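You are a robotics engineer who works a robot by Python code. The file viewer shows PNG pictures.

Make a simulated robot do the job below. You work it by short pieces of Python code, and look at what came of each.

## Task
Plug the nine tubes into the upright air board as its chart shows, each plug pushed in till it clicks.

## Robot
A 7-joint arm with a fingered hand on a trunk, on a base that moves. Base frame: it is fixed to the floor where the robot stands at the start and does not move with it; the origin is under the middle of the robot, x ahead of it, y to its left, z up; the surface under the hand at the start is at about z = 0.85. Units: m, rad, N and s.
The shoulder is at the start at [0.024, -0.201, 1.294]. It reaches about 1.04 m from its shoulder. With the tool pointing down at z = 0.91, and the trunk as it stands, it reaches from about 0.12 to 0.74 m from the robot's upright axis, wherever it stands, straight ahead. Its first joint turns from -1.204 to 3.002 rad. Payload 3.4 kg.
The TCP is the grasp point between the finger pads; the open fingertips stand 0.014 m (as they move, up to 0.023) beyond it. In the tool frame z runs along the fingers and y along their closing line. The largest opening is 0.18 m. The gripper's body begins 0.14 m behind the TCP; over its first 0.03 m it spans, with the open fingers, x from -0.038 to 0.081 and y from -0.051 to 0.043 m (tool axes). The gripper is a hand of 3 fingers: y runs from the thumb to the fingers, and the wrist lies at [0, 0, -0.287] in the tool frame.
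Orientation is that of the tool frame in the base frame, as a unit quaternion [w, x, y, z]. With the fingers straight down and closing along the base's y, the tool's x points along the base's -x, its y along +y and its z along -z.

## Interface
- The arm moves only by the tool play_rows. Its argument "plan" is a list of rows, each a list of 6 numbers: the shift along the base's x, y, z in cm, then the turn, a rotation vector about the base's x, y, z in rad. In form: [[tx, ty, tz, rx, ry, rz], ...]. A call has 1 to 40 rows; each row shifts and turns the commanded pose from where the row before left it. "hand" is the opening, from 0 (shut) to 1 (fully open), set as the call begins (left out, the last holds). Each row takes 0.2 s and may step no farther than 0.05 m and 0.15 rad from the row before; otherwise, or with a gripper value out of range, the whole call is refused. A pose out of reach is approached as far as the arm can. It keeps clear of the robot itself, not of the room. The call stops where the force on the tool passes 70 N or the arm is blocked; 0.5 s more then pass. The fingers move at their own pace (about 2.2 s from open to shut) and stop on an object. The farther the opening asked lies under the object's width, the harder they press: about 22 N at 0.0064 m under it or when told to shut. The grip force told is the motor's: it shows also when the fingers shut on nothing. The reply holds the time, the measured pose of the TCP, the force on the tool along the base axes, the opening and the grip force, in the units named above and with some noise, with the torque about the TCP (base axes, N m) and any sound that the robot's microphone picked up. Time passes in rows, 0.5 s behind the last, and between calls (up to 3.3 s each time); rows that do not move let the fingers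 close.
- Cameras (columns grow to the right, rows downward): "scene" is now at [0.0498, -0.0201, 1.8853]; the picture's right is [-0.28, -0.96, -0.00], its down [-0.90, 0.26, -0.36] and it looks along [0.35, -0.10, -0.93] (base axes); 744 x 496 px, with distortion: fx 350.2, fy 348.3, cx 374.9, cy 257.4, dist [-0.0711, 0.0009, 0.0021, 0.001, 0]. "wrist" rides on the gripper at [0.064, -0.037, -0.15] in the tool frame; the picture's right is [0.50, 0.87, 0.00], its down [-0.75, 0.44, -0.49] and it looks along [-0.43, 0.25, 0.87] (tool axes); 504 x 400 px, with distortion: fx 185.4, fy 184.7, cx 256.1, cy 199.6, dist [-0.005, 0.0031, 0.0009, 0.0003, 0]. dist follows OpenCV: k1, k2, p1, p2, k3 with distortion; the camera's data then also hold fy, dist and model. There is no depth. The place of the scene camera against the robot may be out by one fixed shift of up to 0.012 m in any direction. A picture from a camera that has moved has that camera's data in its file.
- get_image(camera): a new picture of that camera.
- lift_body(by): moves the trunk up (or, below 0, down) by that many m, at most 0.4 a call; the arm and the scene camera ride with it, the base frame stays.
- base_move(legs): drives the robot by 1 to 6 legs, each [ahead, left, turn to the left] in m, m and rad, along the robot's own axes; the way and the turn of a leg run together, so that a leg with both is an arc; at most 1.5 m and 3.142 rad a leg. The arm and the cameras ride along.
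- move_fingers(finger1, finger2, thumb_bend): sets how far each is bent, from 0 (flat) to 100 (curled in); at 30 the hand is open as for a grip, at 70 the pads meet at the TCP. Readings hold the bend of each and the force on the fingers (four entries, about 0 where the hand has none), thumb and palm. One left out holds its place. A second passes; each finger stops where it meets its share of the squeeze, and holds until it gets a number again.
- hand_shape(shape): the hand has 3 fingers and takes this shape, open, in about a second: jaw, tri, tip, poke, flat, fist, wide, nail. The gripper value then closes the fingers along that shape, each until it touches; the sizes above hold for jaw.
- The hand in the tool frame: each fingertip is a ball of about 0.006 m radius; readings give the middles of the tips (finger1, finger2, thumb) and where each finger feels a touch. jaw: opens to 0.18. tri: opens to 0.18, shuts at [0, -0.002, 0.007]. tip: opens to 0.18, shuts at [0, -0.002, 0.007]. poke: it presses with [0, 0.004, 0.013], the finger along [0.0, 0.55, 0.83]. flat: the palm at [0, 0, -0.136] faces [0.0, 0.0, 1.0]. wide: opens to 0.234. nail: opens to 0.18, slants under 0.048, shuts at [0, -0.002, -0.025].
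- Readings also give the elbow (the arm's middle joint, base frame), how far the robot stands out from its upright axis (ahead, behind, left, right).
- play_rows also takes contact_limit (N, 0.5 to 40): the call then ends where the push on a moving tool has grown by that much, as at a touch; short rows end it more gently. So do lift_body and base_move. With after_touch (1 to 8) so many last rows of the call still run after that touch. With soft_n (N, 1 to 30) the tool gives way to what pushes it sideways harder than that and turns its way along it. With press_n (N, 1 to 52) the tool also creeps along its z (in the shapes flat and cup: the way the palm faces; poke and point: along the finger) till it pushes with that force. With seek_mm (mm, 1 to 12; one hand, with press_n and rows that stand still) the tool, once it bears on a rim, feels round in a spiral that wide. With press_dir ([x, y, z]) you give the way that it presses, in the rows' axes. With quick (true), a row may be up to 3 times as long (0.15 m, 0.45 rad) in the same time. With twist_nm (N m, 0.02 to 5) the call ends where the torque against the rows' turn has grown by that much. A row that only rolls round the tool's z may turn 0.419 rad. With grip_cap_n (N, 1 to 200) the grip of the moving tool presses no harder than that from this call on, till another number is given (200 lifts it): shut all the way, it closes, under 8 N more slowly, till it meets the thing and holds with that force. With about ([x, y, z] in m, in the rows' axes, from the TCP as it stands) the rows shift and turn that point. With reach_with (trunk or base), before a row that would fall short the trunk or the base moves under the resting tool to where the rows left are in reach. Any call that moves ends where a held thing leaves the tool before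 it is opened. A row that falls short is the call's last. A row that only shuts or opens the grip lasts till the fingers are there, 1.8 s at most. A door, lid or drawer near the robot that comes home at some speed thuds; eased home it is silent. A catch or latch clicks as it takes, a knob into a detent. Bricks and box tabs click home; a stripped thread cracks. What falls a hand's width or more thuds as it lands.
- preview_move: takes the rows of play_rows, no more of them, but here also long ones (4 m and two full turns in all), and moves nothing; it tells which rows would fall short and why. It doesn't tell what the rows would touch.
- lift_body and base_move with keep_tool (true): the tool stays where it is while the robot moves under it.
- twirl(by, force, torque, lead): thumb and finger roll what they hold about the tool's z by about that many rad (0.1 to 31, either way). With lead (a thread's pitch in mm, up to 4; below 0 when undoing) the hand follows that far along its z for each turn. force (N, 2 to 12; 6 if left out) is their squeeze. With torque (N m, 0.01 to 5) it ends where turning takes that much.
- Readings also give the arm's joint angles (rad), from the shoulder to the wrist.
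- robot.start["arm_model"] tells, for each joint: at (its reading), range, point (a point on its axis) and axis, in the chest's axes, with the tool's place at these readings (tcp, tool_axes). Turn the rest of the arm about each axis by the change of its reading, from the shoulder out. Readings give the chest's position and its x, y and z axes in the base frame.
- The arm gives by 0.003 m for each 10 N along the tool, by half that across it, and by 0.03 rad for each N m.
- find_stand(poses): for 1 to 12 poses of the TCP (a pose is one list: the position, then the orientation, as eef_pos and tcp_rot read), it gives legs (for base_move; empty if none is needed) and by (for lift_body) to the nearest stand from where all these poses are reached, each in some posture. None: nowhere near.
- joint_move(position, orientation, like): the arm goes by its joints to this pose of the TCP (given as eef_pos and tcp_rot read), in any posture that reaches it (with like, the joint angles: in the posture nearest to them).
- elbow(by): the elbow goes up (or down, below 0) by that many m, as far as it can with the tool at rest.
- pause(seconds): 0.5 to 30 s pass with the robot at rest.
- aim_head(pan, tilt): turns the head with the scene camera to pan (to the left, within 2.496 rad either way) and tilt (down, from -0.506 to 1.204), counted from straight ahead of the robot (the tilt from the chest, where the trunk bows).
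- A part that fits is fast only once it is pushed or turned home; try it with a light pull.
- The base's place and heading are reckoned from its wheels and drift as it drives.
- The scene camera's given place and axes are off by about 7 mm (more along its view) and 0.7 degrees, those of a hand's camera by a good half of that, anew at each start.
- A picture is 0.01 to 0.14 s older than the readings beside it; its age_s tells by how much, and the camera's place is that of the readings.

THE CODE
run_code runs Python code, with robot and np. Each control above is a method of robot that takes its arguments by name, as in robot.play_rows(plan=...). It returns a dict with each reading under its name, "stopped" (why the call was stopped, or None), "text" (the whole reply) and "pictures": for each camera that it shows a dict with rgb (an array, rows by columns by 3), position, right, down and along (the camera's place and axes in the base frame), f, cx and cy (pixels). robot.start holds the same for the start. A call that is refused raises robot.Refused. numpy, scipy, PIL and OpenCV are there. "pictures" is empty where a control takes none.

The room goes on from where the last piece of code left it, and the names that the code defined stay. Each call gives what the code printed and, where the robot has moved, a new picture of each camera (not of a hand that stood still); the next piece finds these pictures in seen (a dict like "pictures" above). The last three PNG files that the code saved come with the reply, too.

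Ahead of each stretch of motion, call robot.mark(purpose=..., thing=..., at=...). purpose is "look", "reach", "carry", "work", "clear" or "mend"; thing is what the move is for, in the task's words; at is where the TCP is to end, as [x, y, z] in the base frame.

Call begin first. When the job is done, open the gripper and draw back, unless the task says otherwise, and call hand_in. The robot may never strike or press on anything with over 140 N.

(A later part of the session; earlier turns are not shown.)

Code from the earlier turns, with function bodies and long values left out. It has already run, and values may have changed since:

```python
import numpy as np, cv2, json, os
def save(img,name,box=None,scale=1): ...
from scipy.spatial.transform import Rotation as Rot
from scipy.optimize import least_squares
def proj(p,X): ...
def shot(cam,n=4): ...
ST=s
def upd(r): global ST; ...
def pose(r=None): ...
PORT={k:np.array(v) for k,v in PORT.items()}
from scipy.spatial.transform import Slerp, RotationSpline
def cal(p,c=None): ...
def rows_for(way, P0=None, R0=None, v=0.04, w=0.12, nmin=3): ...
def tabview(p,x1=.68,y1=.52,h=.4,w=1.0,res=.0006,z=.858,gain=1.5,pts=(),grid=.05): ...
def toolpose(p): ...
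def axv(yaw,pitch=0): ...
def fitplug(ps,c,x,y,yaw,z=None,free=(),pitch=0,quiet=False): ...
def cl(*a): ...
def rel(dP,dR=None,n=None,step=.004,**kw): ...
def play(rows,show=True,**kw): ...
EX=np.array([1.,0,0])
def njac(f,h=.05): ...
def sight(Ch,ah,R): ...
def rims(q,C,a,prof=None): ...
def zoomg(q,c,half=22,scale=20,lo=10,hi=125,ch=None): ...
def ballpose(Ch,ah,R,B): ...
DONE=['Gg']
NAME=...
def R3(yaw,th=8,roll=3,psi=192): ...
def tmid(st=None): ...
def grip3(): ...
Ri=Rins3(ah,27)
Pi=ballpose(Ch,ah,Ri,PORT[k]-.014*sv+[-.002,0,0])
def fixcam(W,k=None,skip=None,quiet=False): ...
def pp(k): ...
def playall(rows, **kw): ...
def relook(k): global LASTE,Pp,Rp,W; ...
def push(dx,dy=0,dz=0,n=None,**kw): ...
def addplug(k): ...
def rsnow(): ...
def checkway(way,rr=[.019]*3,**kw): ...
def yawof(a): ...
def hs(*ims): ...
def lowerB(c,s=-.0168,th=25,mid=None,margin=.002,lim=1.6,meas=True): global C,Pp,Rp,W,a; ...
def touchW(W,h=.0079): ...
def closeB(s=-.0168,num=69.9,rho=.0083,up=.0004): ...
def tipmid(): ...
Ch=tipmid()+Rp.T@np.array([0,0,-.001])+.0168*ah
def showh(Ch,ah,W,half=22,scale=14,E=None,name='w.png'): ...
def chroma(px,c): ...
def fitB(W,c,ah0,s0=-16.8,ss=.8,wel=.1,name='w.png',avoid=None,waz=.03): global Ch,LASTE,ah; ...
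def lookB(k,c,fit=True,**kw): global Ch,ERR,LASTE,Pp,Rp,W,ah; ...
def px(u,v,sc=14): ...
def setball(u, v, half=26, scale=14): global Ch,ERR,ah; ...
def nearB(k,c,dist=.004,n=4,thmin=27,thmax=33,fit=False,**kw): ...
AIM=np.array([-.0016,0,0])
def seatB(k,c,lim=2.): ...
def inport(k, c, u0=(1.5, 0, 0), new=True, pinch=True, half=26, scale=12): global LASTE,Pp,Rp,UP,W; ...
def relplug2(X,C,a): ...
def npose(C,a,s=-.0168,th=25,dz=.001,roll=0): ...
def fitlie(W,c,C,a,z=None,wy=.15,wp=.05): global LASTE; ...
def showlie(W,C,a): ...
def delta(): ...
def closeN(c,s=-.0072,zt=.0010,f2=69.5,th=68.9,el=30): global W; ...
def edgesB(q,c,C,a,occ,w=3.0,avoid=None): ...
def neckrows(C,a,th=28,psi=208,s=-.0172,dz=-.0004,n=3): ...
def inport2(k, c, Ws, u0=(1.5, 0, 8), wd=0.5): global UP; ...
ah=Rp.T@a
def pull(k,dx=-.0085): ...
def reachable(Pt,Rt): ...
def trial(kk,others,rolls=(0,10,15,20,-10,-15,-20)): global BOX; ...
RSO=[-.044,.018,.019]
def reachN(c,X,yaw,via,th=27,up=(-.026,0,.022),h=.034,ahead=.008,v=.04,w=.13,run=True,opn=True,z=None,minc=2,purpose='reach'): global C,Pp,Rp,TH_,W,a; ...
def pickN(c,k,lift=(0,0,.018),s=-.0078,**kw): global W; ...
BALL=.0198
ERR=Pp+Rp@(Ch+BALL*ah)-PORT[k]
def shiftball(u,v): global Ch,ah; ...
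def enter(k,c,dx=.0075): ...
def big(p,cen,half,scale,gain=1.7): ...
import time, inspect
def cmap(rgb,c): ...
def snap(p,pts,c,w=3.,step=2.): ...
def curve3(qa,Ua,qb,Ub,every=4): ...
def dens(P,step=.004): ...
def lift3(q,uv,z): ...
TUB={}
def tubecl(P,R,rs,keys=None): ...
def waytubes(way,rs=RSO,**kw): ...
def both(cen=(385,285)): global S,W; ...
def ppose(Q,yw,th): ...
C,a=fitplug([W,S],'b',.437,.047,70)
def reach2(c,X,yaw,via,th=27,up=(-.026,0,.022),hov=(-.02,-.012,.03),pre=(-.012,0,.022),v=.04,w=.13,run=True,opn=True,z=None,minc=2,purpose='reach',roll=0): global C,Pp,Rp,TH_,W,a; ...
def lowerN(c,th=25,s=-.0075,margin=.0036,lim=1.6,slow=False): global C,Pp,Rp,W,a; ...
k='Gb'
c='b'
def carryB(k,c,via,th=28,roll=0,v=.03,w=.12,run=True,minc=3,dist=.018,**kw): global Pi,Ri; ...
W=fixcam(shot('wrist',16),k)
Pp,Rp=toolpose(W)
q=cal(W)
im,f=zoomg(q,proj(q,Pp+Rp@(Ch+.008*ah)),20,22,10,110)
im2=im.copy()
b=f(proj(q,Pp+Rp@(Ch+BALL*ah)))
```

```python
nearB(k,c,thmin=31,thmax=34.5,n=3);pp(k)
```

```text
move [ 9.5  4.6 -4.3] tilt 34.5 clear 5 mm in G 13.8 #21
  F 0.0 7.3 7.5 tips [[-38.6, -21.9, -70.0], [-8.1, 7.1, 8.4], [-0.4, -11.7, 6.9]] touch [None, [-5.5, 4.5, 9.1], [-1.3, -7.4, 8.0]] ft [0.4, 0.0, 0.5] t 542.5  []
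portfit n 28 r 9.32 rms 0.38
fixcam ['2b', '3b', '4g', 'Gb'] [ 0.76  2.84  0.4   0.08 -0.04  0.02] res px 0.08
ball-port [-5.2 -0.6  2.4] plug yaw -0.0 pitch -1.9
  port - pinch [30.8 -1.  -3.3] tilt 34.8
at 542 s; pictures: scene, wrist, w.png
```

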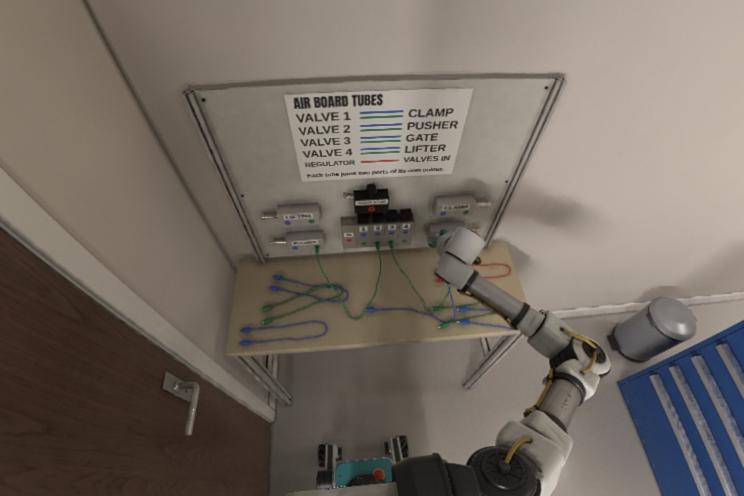

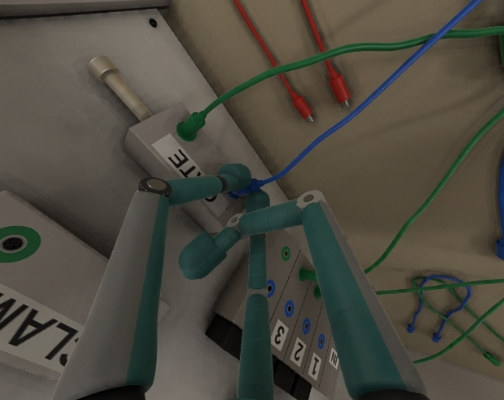

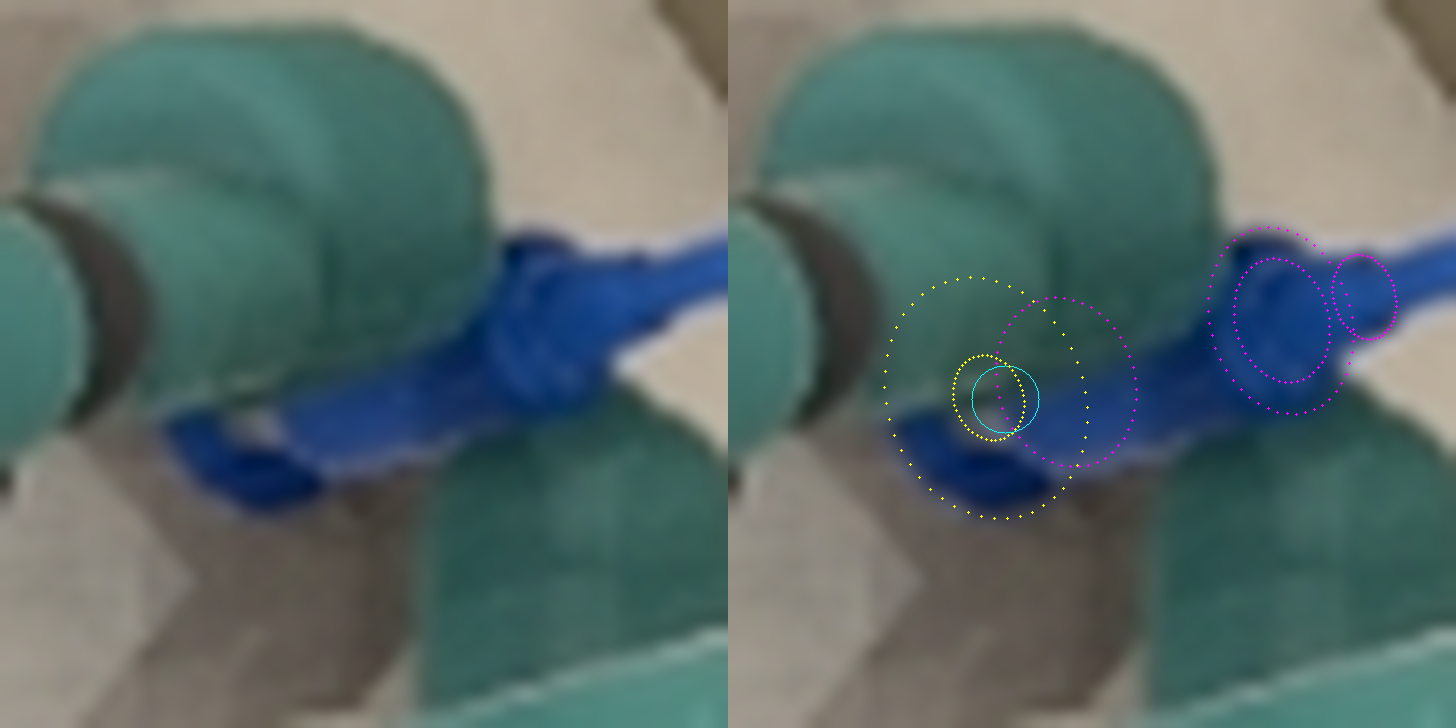

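```python
def nosein(k,c,dx=.0045,dz=0):
    dP=AIM-ERR+[0,0,dz];print('  nose in',(dP*1e3).round(1))
    playall(rel(dP*.6,n=1)+rel(dP*.4,n=1)+rel([dx,0,0],n=3)+[[0]*6]*2);grip3();delta()
    r=inport(k,c,(0.5,0,0),wd=.3);pp(k);return r
r=nosein(k,c);print(r)
```

```text
nose in [ 3.6  0.6 -2.4]
  F 0.0 7.7 8.5 tips [[-38.6, -21.9, -70.0], [-7.4, 8.3, 9.1], [-0.1, -10.1, 7.0]] touch [None, [-5.8, 5.3, 9.3], [-1.3, -7.7, 7.8]] ft [-3.63, -0.13, 0.15] t 543.9  []
  contact offset: forward 0.3 down 0.4 | tips apart 19.9 touches apart 13.8
in port: dep 0.1 yaw -2.0 pitch 2.1 n 24 tips rel [[-6.1, 11.4, -0.4], [-5.7, -8.3, 2.5]] pinch [-5.7, 1.1, 0.6]
  port - pinch [25.1 -2.   0.3] tilt 34.8
(array([ 0.5705, -0.1767,  0.9739]), array([ 0.9987, -0.0348,  0.0362]))
at 544 s; pictures: scene, wrist, w.png
```

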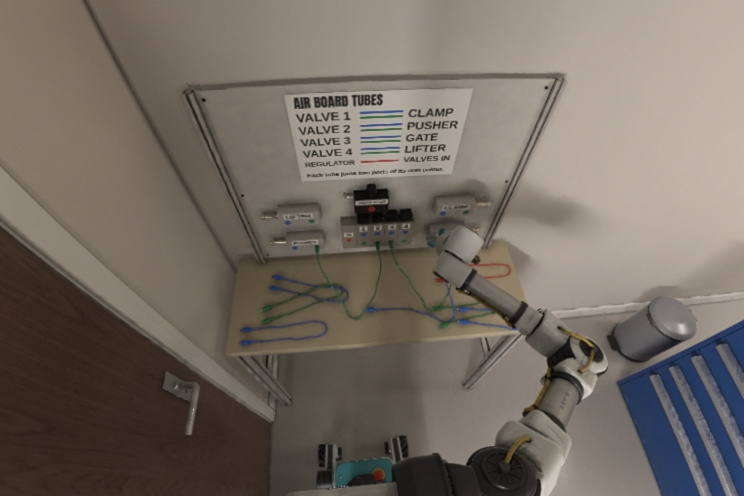

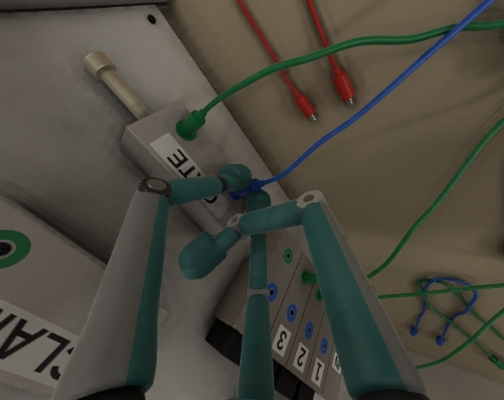

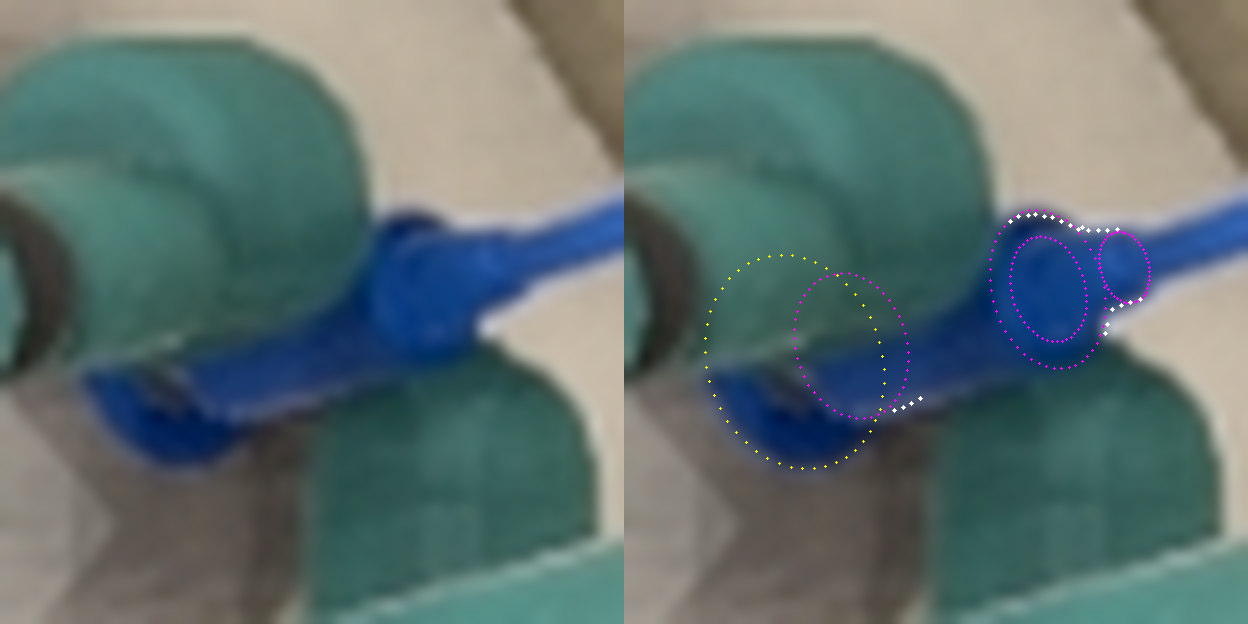

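```python
playall(rel([0,-.0014,.002],n=2)+rel([.0028,0,.0002],n=2)+[[0]*6]*2);grip3();delta()
r=inport(k,c,(1.2,0,0),wd=.3);pp(k)
```

```text
F 0.0 7.9 8.7 tips [[-38.6, -21.9, -70.0], [-5.5, 9.1, 8.6], [-0.1, -10.1, 7.0]] touch [None, [-3.8, 4.7, 9.6], [-1.2, -7.0, 7.5]] ft [-4.65, -1.15, -0.14] t 545.2  []
  contact offset: forward 0.4 down 0.6 | tips apart 20.0 touches apart 12.2
in port: dep 0.7 yaw 2.6 pitch -4.9 n 19 tips rel [[-5.3, 11.2, -0.8], [-4.9, -8.5, 3.0]] pinch [-4.7, 0.6, 0.6]
  port - pinch [23.4  0.5 -2.6] tilt 34.7
at 545 s; pictures: scene, wrist, w.png
```

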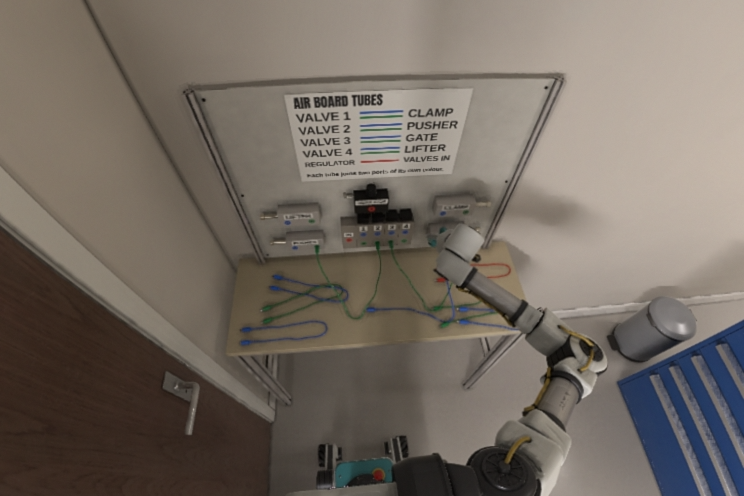

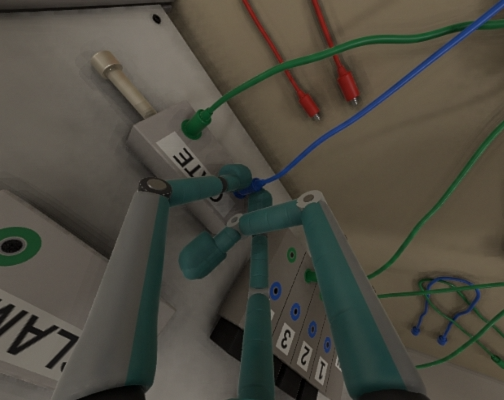

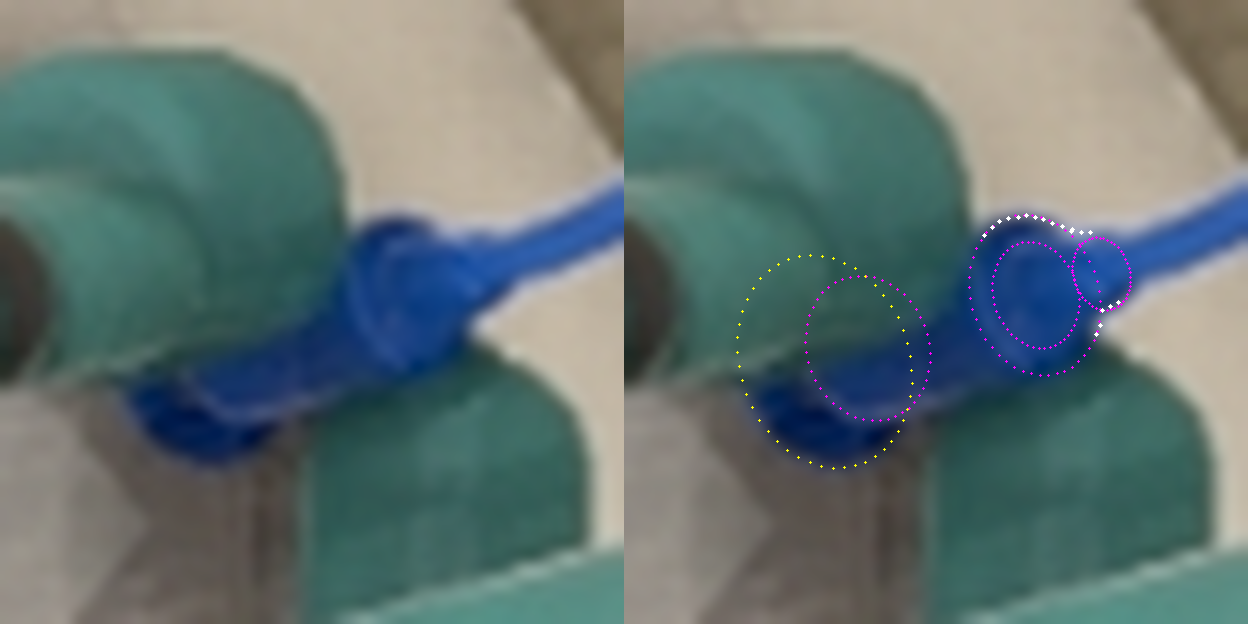

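```python
push(.0025,.0005,-.0012);delta()
r=inport(k,c,(1.5,0,0),wd=.3);pp(k)
```

```text
F 0.0 3.4 1.3 tips [[-38.6, -21.9, -70.0], [-12.1, -3.2, 6.6], [-0.5, -12.6, 8.5]] touch [None, [-11.5, -3.8, 12.5], [0.4, -7.8, 10.2]] ft [-3.76, -0.27, 0.92] t 546.6  []
  contact offset: forward 1.0 down 4.0 | tips apart 15.1 touches apart 12.8
in port: dep 2.6 yaw 3.9 pitch 5.8 n 47 tips rel [[6.3, 4.0, 11.6], [0.6, -9.2, 7.2]] pinch [4.0, -1.2, 5.2]
  port - pinch [13.2  2.3 -3.6] tilt 35.1
at 547 s; pictures: scene, wrist, w.png
```

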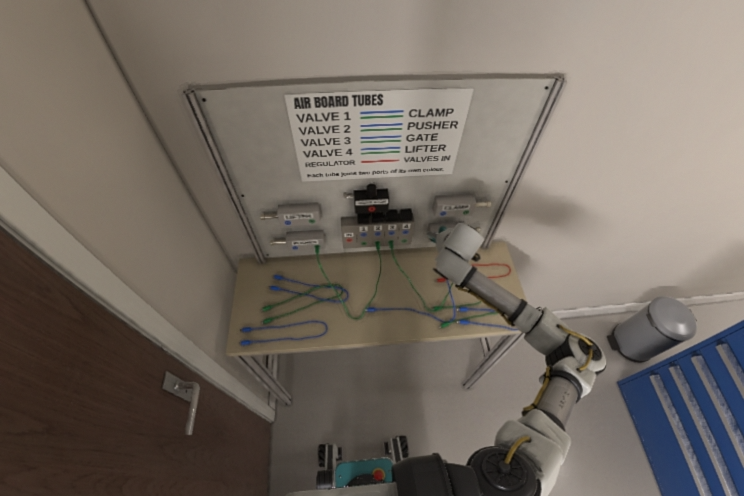

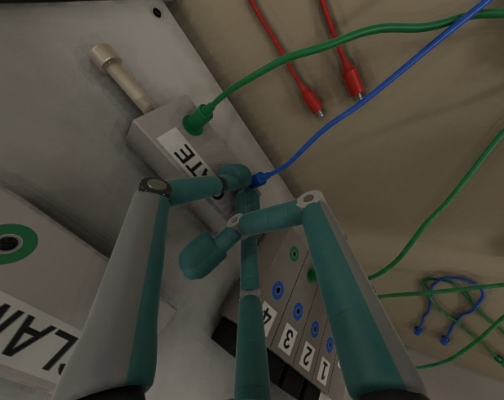

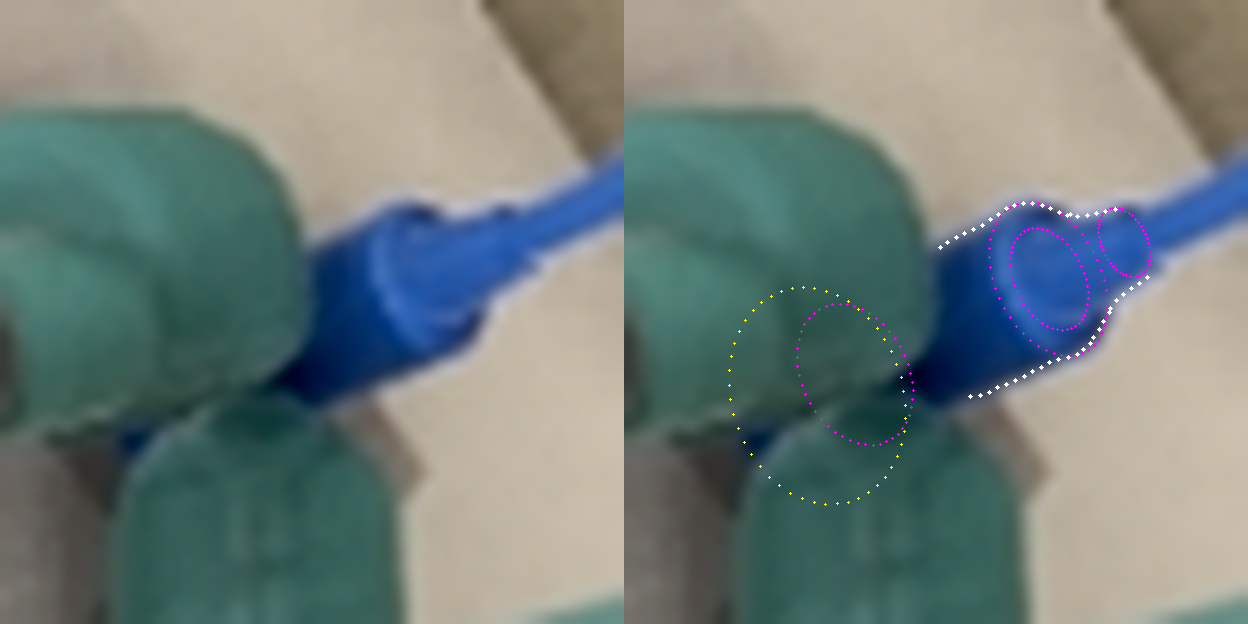

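```python
upd(robot.move_fingers(finger2=66.3,thumb_bend=66.3));grip3()
C,a=inport(k,c,(1.8,0,6),wd=4)
print('tool-port',((Pp-PORT[k])*1e3).round(1))
```

```text
F 0.0 0.0 0.0 tips [[-38.6, -21.9, -70.0], [-14.3, 7.5, 6.7], [-0.1, -15.4, 7.1]] touch [None, None, None] ft [0.09, 0.25, 0.68] t 547.8  []
in port: dep 1.8 yaw 3.9 pitch 3.1 n 45 tips rel [[4.7, 14.7, 6.8], [0.3, -11.8, 5.6]] 
tool-port [-26.2   0.9   6.3]
at 548 s; pictures: scene, wrist, w.png
```

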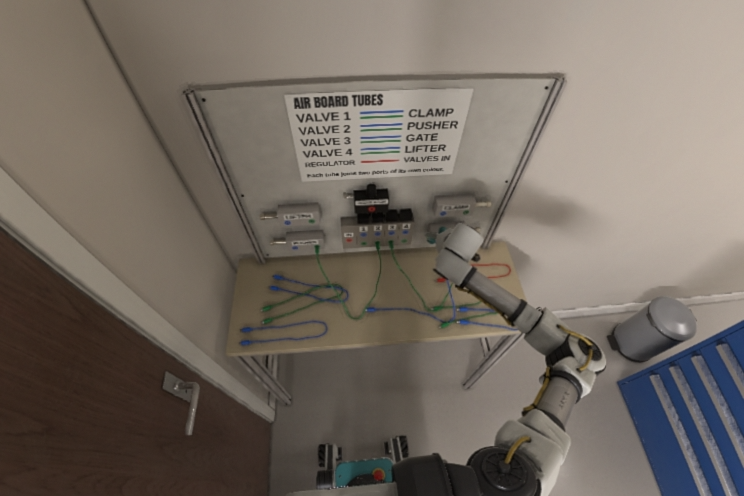

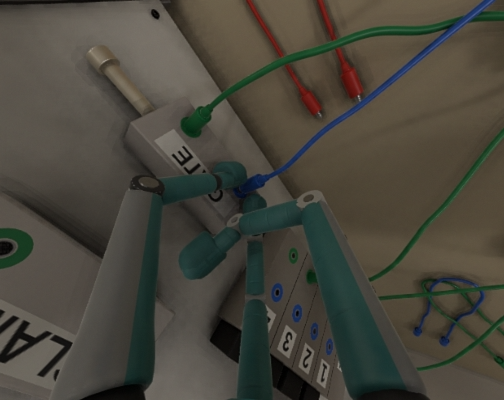

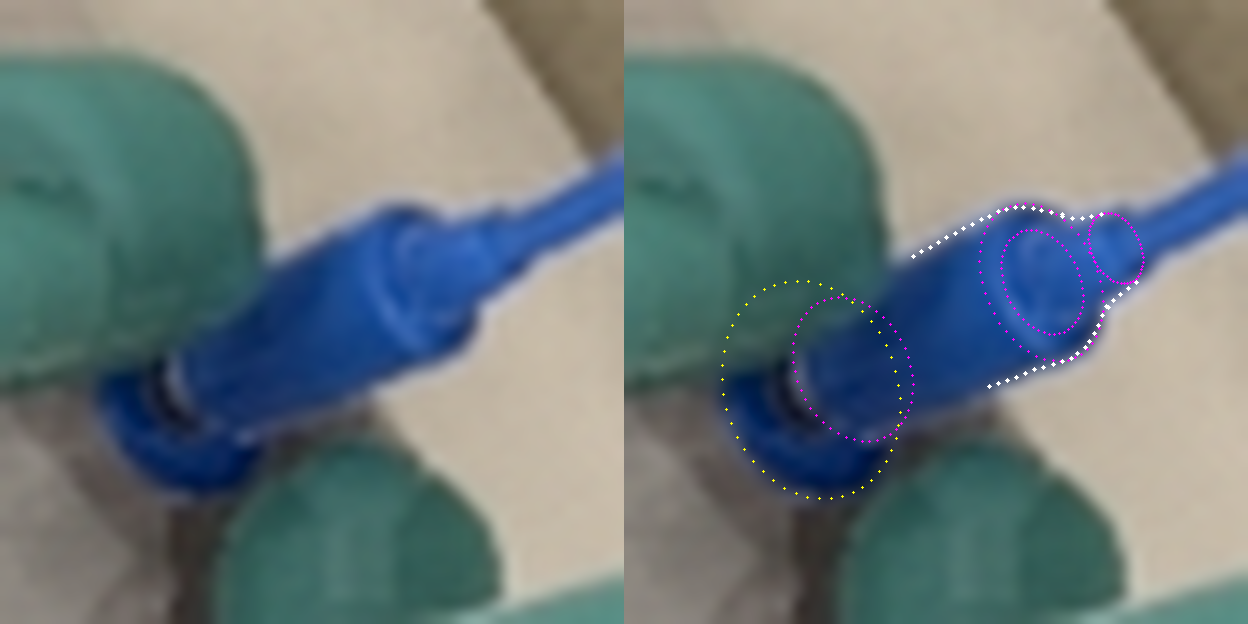

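```python
def neckpos(C,a,th=28,psi=208,s=-.0172,dz=-.005):
    return (C+s*a+[0,0,dz]-R3(0,th,0,psi)@np.array([-.0039,-.0022,.008])-PORT[k])*1e3
print(neckpos(C,a).round(1))
rows=neckrows(C,a,s=-.0172,dz=-.0048)
```

```text
[-42.4  -2.4  -2. ]
  move [-16.3  -3.2  -8.1] [0.  6.9 2.7]
    tips [[-2.9, 14.3, 5.6], [-7.0, -12.4, 4.5]]
    tips [[-10.0, 13.6, 1.8], [-13.6, -13.0, 0.7]]
    tips [[-12.9, 13.2, -1.7], [-16.2, -13.5, -2.7]]
at 548 s; pictures: none, as the robot has not moved
```

```python
def toneck(k,c,C,a,tz=-.5,tx=-42.0,th=28,psi=208,ty=None):
    n0=neckpos(C,a,th=th,psi=psi,dz=0)
    rows=neckrows(C+[(tx-n0[0])/1e3,0 if ty is None else (ty-n0[1])/1e3,0],a,th=th,psi=psi,s=-.0172,dz=(tz-n0[2])/1e3)
    play(rows+[[0]*6],show=False);grip3()
    r=inport(k,c,(1.8,0,6),wd=4);print('tool-port',((Pp-PORT[k])*1e3).round(1),'neck wants',neckpos(*r,dz=-.0035).round(1));return r
C,a=toneck(k,c,C,a,tz=-.7)
```

```text
move [-15.8  -3.2  -7. ] [0.  6.9 2.7]
    tips [[-3.2, 14.3, 5.8], [-7.2, -12.3, 4.7]]
    tips [[-10.0, 13.7, 2.5], [-13.6, -13.0, 1.4]]
    tips [[-12.9, 13.2, -0.6], [-16.1, -13.5, -1.6]]
  F 0.0 0.1 0.0 tips [[-38.6, -21.9, -70.0], [-13.2, 8.2, 6.7], [-0.1, -15.4, 7.1]] touch [None, None, None] ft [0.7, 0.9, 0.1] t 549.0  []
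in port: dep 1.8 yaw 7.0 pitch -1.6 n 19 tips rel [[-11.2, 15.5, -4.8], [-14.7, -11.3, -5.5]] 
tool-port [-40.7  -1.8  -1.7] neck wants [-42.3  -4.4   2.5]
at 549 s; pictures: scene, wrist, w.png
```

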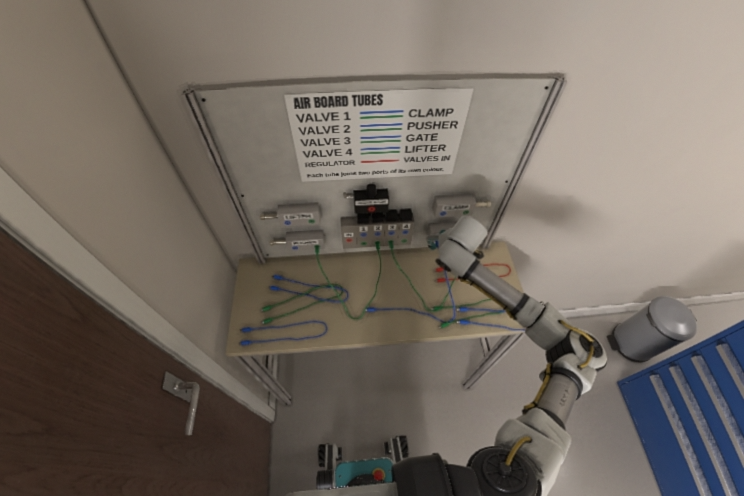

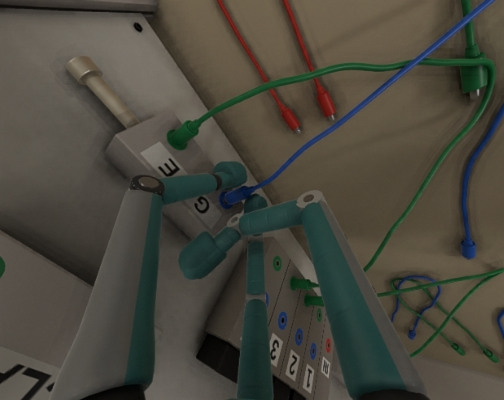

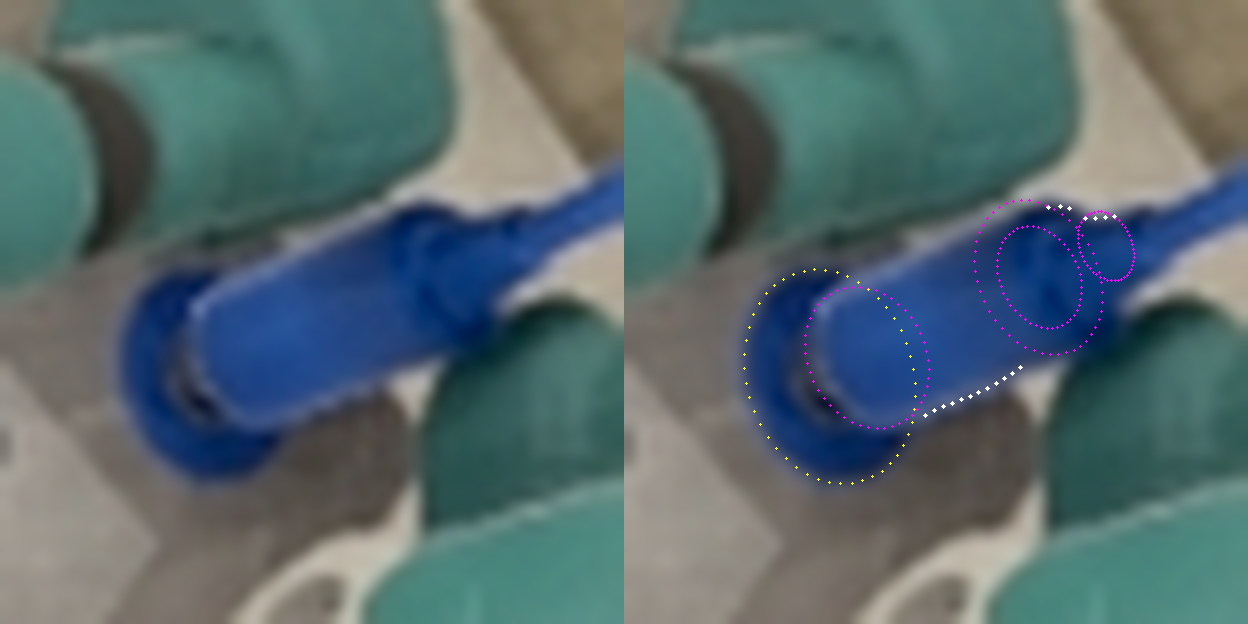

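```python
def manfit(k,front,rear,neck,half=26,scale=12,cen=None):
    q=cal(W);im,fz=zoomg(q,cen if cen is not None else proj(q,PORT[k]-.022*EX),half,scale,5,120)
    def un(u):
        aa=axv(u[1],u[2]);return PORT[k]+[u[0]/1e3,0,0]-.019*aa,aa
    def f(u):
        C_,a_=un(u);return np.r_[(fz(proj(q,C_+.012*a_))-front),(fz(proj(q,C_-.0113*a_))-rear),(fz(proj(q,C_-.020*a_))-neck)]
    o=least_squares(f,[2.,0,6.],jac=njac(f,.02));C_,a_=un(o.x);print('manfit',o.x.round(1),o.fun.round(0),'port px',fz(proj(q,PORT[k])).round(0))
    im2=im.copy()
    for rg in rims(q,C_,a_,[(12.,6.2),(-11.3,6.2),(-11.3,4.1),(-20,2.7)]):
        for pt in fz(rg): cv2.circle(im2,(int(round(pt[0])),int(round(pt[1]))),1,(255,0,255),-1)
    save(hs(im,im2),'w.png');return C_,a_
q=cal(W)
for back in (.012,.016,.018,.02,.022):
    im,fz=zoomg(q,proj(q,PORT[k]-back*EX),26,12,5,120);print(back,fz(proj(q,PORT[k])))
```

```text
0.012 [232.8939 351.627 ]
0.016 [196.8939 363.627 ]
0.018 [184.8939 363.627 ]
0.02 [160.8939 375.627 ]
0.022 [148.8939 375.627 ]
at 549 s; pictures: none, as the robot has not moved
```

```python
def neckclose(k,goal):
    global W
    dP=np.array(goal)/1e3-(Pp-PORT[k]);print('  shift',(dP*1e3).round(1))
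    if np.linalg.norm(dP)>.0006: play(rel(dP,n=1),show=False)
    upd(robot.move_fingers(finger2=70.1,thumb_bend=70.1));grip3();relook(k);print('tool-port',((Pp-PORT[k])*1e3).round(1))
neckclose(k,(-41.9,-1.6,-.4))
```

```text
shift [-1.2  0.2  1.3]
  F 0.0 7.3 6.6 tips [[-38.6, -21.9, -70.0], [-7.6, 4.1, 8.1], [0.0, -7.1, 8.0]] touch [None, [-6.0, 0.5, 8.1], [-1.8, -4.0, 7.7]] ft [0.41, 0.05, 0.7] t 550.8  []
  port - pinch [34.2  1.3  4.9] tilt 27.9
tool-port [-41.7  -1.6   0.1]
at 551 s; pictures: scene, wrist, w.png
```

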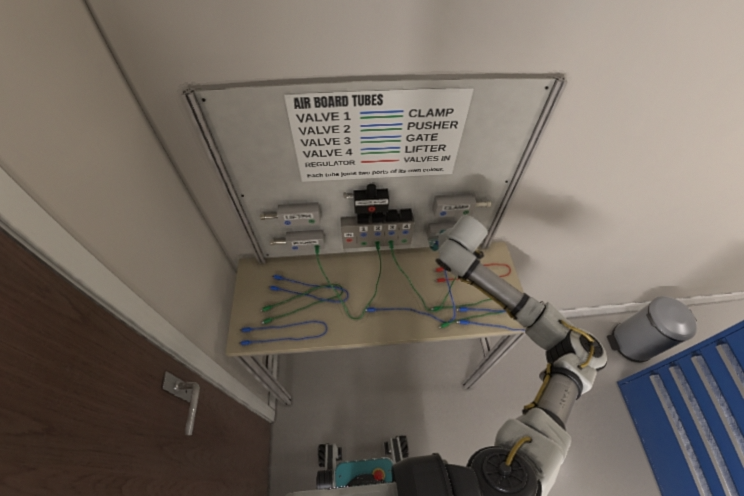

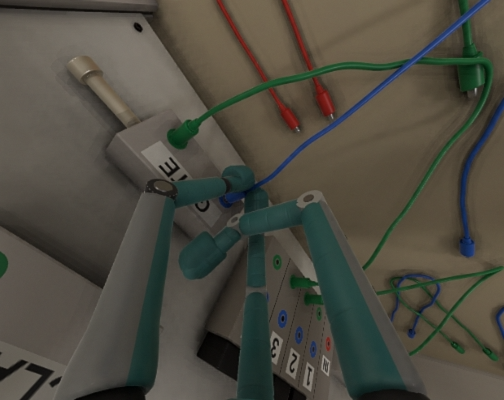

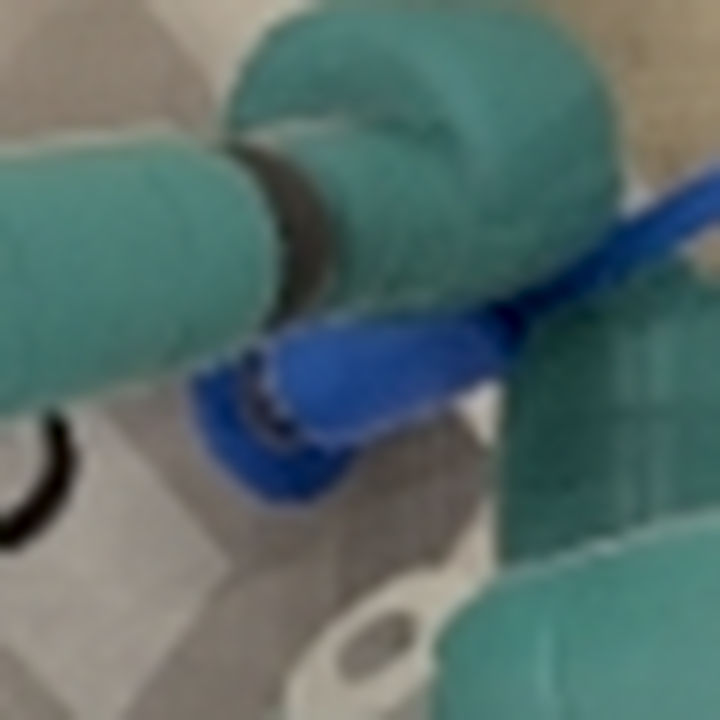

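```python
def onaxis(k,dx=.002,extra=.0004):
    v=PORT[k]-(Pp+Rp@tmid());push(dx,v[1]*.9,v[2]+extra,n=3);v=relook(k);print('tool-port',((Pp-PORT[k])*1e3).round(1));return v
v=onaxis(k)
```

```text
F 0.0 8.1 8.1 tips [[-38.6, -21.9, -70.0], [-6.0, 4.8, 7.1], [0.0, -7.1, 8.0]] touch [None, [-5.2, 2.2, 8.2], [-1.8, -3.6, 7.6]] ft [-2.38, 0.18, -0.31] t 551.8  []
  port - pinch [34.6  0.1 -0.3] tilt 27.9
tool-port [-41.3  -1.1   5.7]
at 552 s; pictures: scene, wrist, w.png
```

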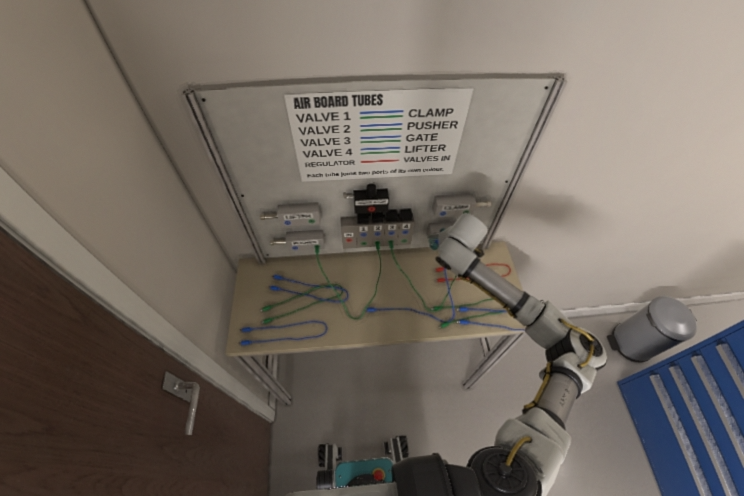

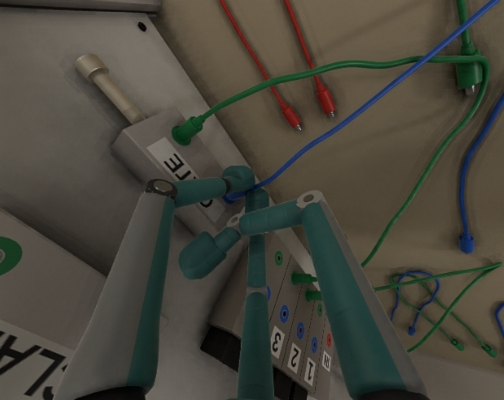

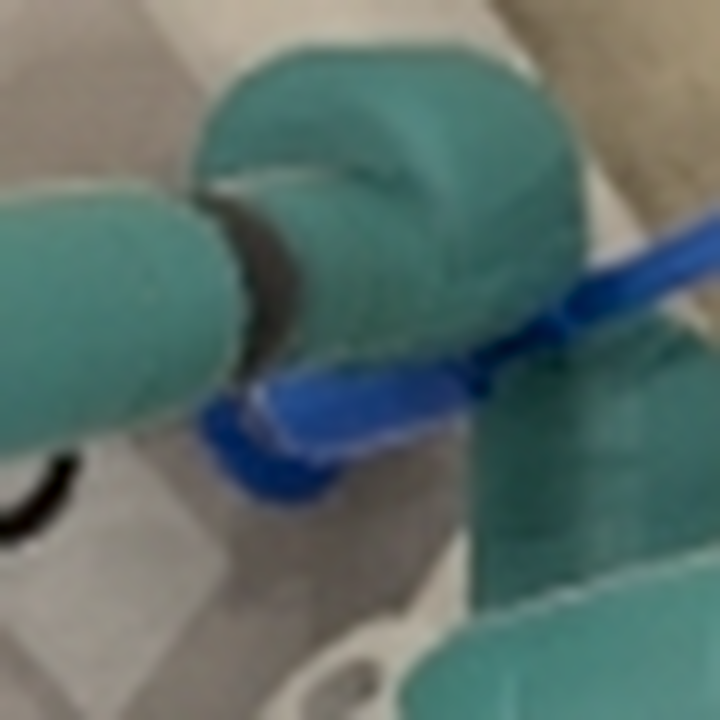

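```python
def home(k,first=.007):
    h=push(first,0,0)
    v=relook(k);print('tool-port',((Pp-PORT[k])*1e3).round(1),h)
    F=ST['finger forces']
    if not h and v is not None and abs(v[2])<.0022 and abs(v[1])<.002 and min(F[1],F[4])>4:
        h=push(.0048,v[1]*.5,v[2]*.5);v=relook(k);print('tool-port',((Pp-PORT[k])*1e3).round(1),h)
    return h
h=home(k)
```

```text
F 0.0 8.6 9.4 tips [[-38.6, -21.9, -70.0], [-3.7, 4.1, 6.0], [0.6, -9.6, 8.7]] touch [None, [-7.0, 1.8, 9.6], [-3.5, -5.8, 8.3]] ft [-9.74, -0.48, 0.08] t 553.2  []
  port - pinch [28.4  0.7  0.6] tilt 27.5
tool-port [-37.5  -1.4   4.7] False
   ['heard: snap']
  F 0.0 7.5 6.7 tips [[-38.6, -21.9, -70.0], [-5.3, 7.1, 8.2], [0.3, -6.6, 7.3]] touch [None, [-7.1, 4.2, 9.1], [-2.2, -3.4, 7.6]] ft [-10.44, -0.56, -0.83] t 554.5  ['heard: snap']
  port - pinch [26.  -1.2  0.5] tilt 27.5
tool-port [-33.4  -1.4   5.1] True
at 555 s; pictures: scene, wrist, w.png
```

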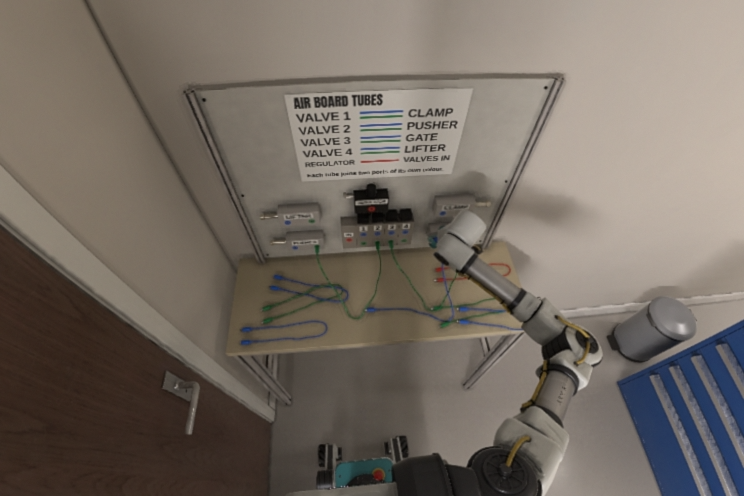

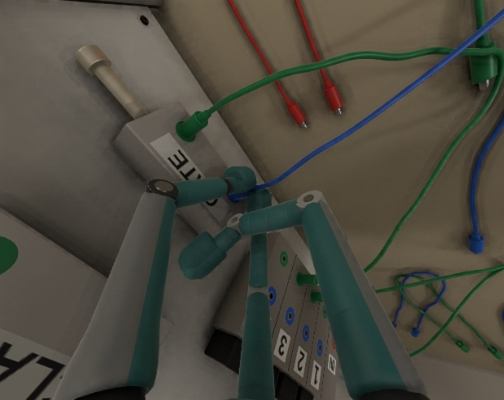

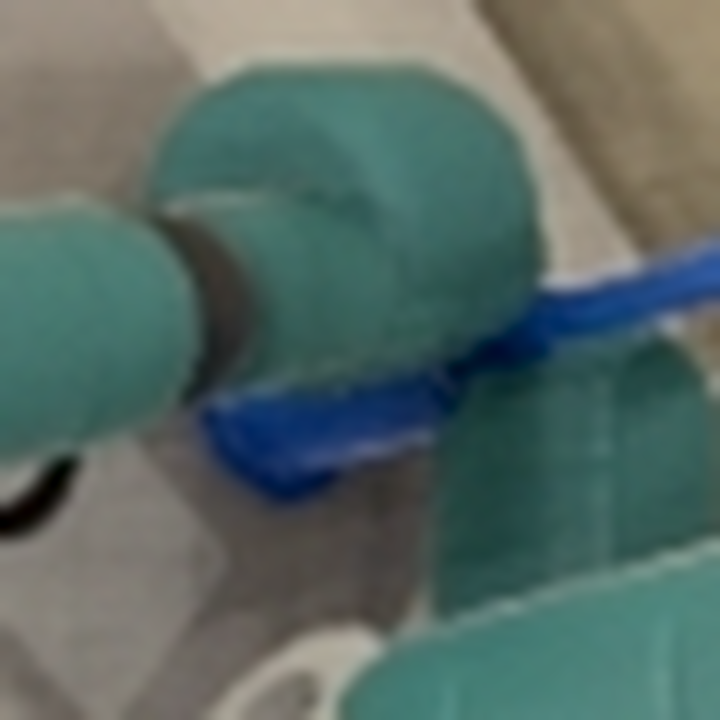

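```python
pull(k)
S=shot('scene',6);C,a=fitplug([S,W],'b',.406,.062,85)
save(tabview(cal(S),x1=.60,y1=.2,h=.32,w=.6,res=.0004,gain=1.6,grid=.02,pts=[C]),'t.png')
```

```text
F 0.1 4.1 2.7 tips [[-38.6, -21.9, -70.0], [-7.1, 3.6, 7.1], [-0.3, -6.9, 7.1]] touch [None, [-8.7, 2.4, 9.0], [-3.4, -3.3, 7.1]] ft [0.02, 1.1, -2.24] t 555.9  []
[0.9, 0.2, -0.9]
  port - pinch [28.  -0.6 -0.9] tilt 27.9
[-36.7  -1.9   5.4]
plug {'x': 402.8, 'y': 59.7, 'yaw': 87.6} rms 0.094 626
at 556 s; pictures: scene, wrist, w.png, t.png
```

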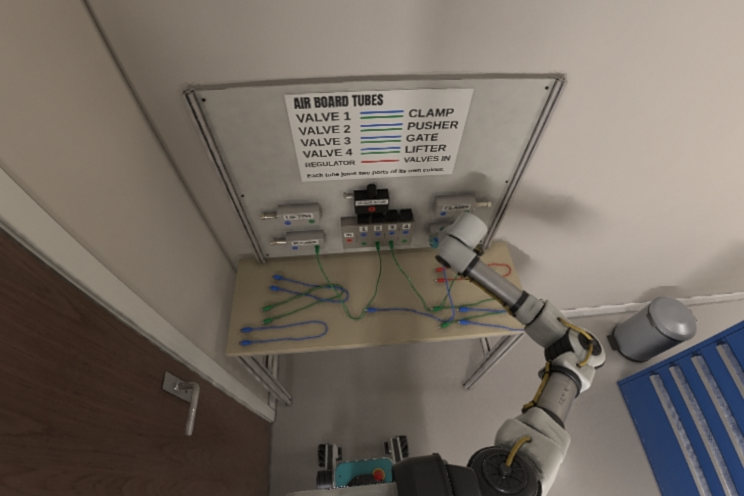

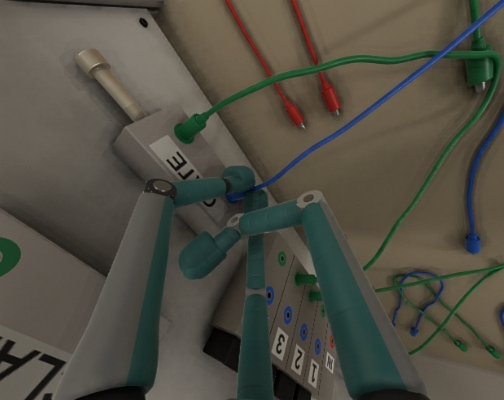

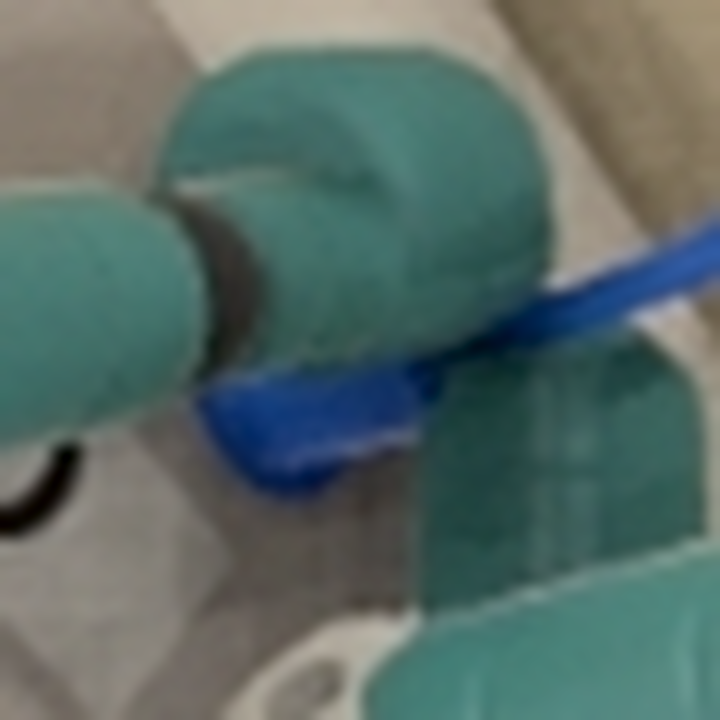

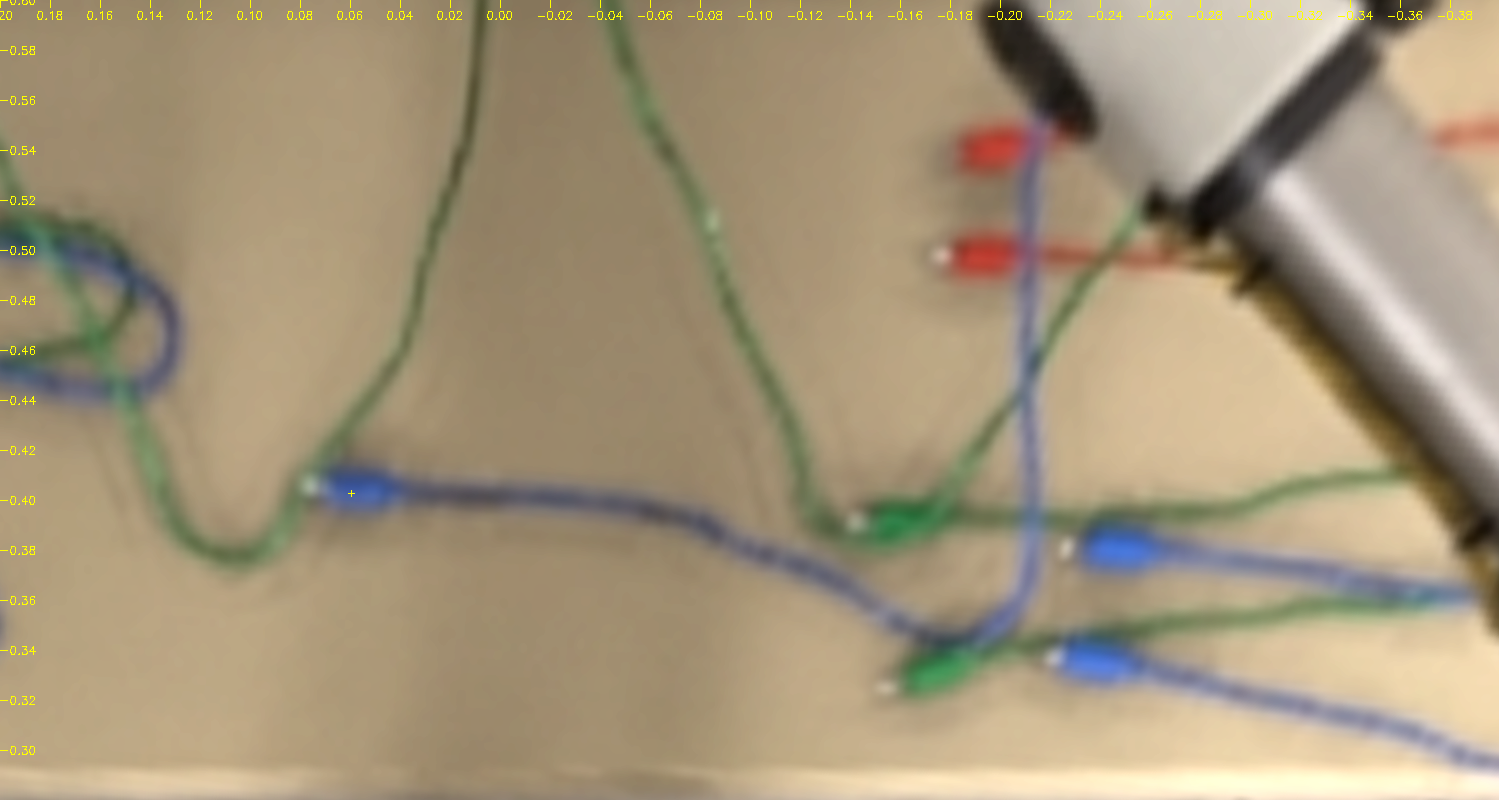

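```python
push(-.003,0,0,n=2);relook(k);print('tool-port',((Pp-PORT[k])*1e3).round(1))
DONE.append(k);addplug(k)
TUB['B2r']=dens([(.556,-.177,.975),(.52,-.178,.969),(.48,-.183,.95),(.44,-.19,.925),(.40,-.197,.898),(.365,-.20,.875),(.345,-.18,.858)])
for th in (27,33,38):
    for (ah_,l_,h) in ((-.007,0,0),(-.02,-.012,.03),(-.025,-.012,.026)):
        P_,R_=npose(C+l_*np.cross([0,0,1],a),a,s=ah_,th=th,dz=h+.001);print(th,ah_,h,cl(P_,R_,RSO),tubecl(P_,R_,RSO,('G2r','G1l','G2l')))
```

```text
F 0.0 3.7 2.2 tips [[-38.6, -21.9, -70.0], [-7.8, 3.1, 7.7], [-0.3, -6.9, 7.1]] touch [None, [-8.8, -0.5, 9.3], [-3.8, -3.7, 8.1]] ft [2.85, 0.97, -2.51] t 556.8  []
  port - pinch [28.9 -0.  -0.3] tilt 27.9
tool-port [-38.7  -1.1   5. ]
27 -0.007 0 t3g 50.9 #72 {'G2r': (-12.1, 55), 'G1l': (25.0, 72), 'G2l': (37.9, 24)}
27 -0.02 0.03 t2g 40.5 #55 {'G2r': (-8.0, 51), 'G1l': (51.8, 72), 'G2l': (57.7, 21)}
27 -0.025 0.026 t2g 40.7 #55 {'G2r': (-3.0, 52), 'G1l': (47.5, 58), 'G2l': (61.3, 21)}
33 -0.007 0 t2g 57.2 #55 {'G2r': (-8.3, 55), 'G1l': (19.4, 72), 'G2l': (39.6, 23)}
33 -0.02 0.03 t2g 40.8 #55 {'G2r': (-3.1, 51), 'G1l': (44.3, 58), 'G2l': (58.0, 21)}
33 -0.025 0.026 t2g 41.3 #55 {'G2r': (2.5, 52), 'G1l': (39.7, 58), 'G2l': (61.6, 21)}
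38 -0.007 0 t2g 58.3 #55 {'G2r': (-1.2, 55), 'G1l': (15.3, 72), 'G2l': (40.7, 23)}
38 -0.02 0.03 t2g 41.5 #55 {'G2r': (1.0, 51), 'G1l': (37.9, 58), 'G2l': (58.3, 21)}
38 -0.025 0.026 t2g 42.6 #55 {'G2r': (6.8, 51), 'G1l': (33.5, 58), 'G2l': (61.9, 21)}
at 557 s; pictures: scene, wrist, w.png
```

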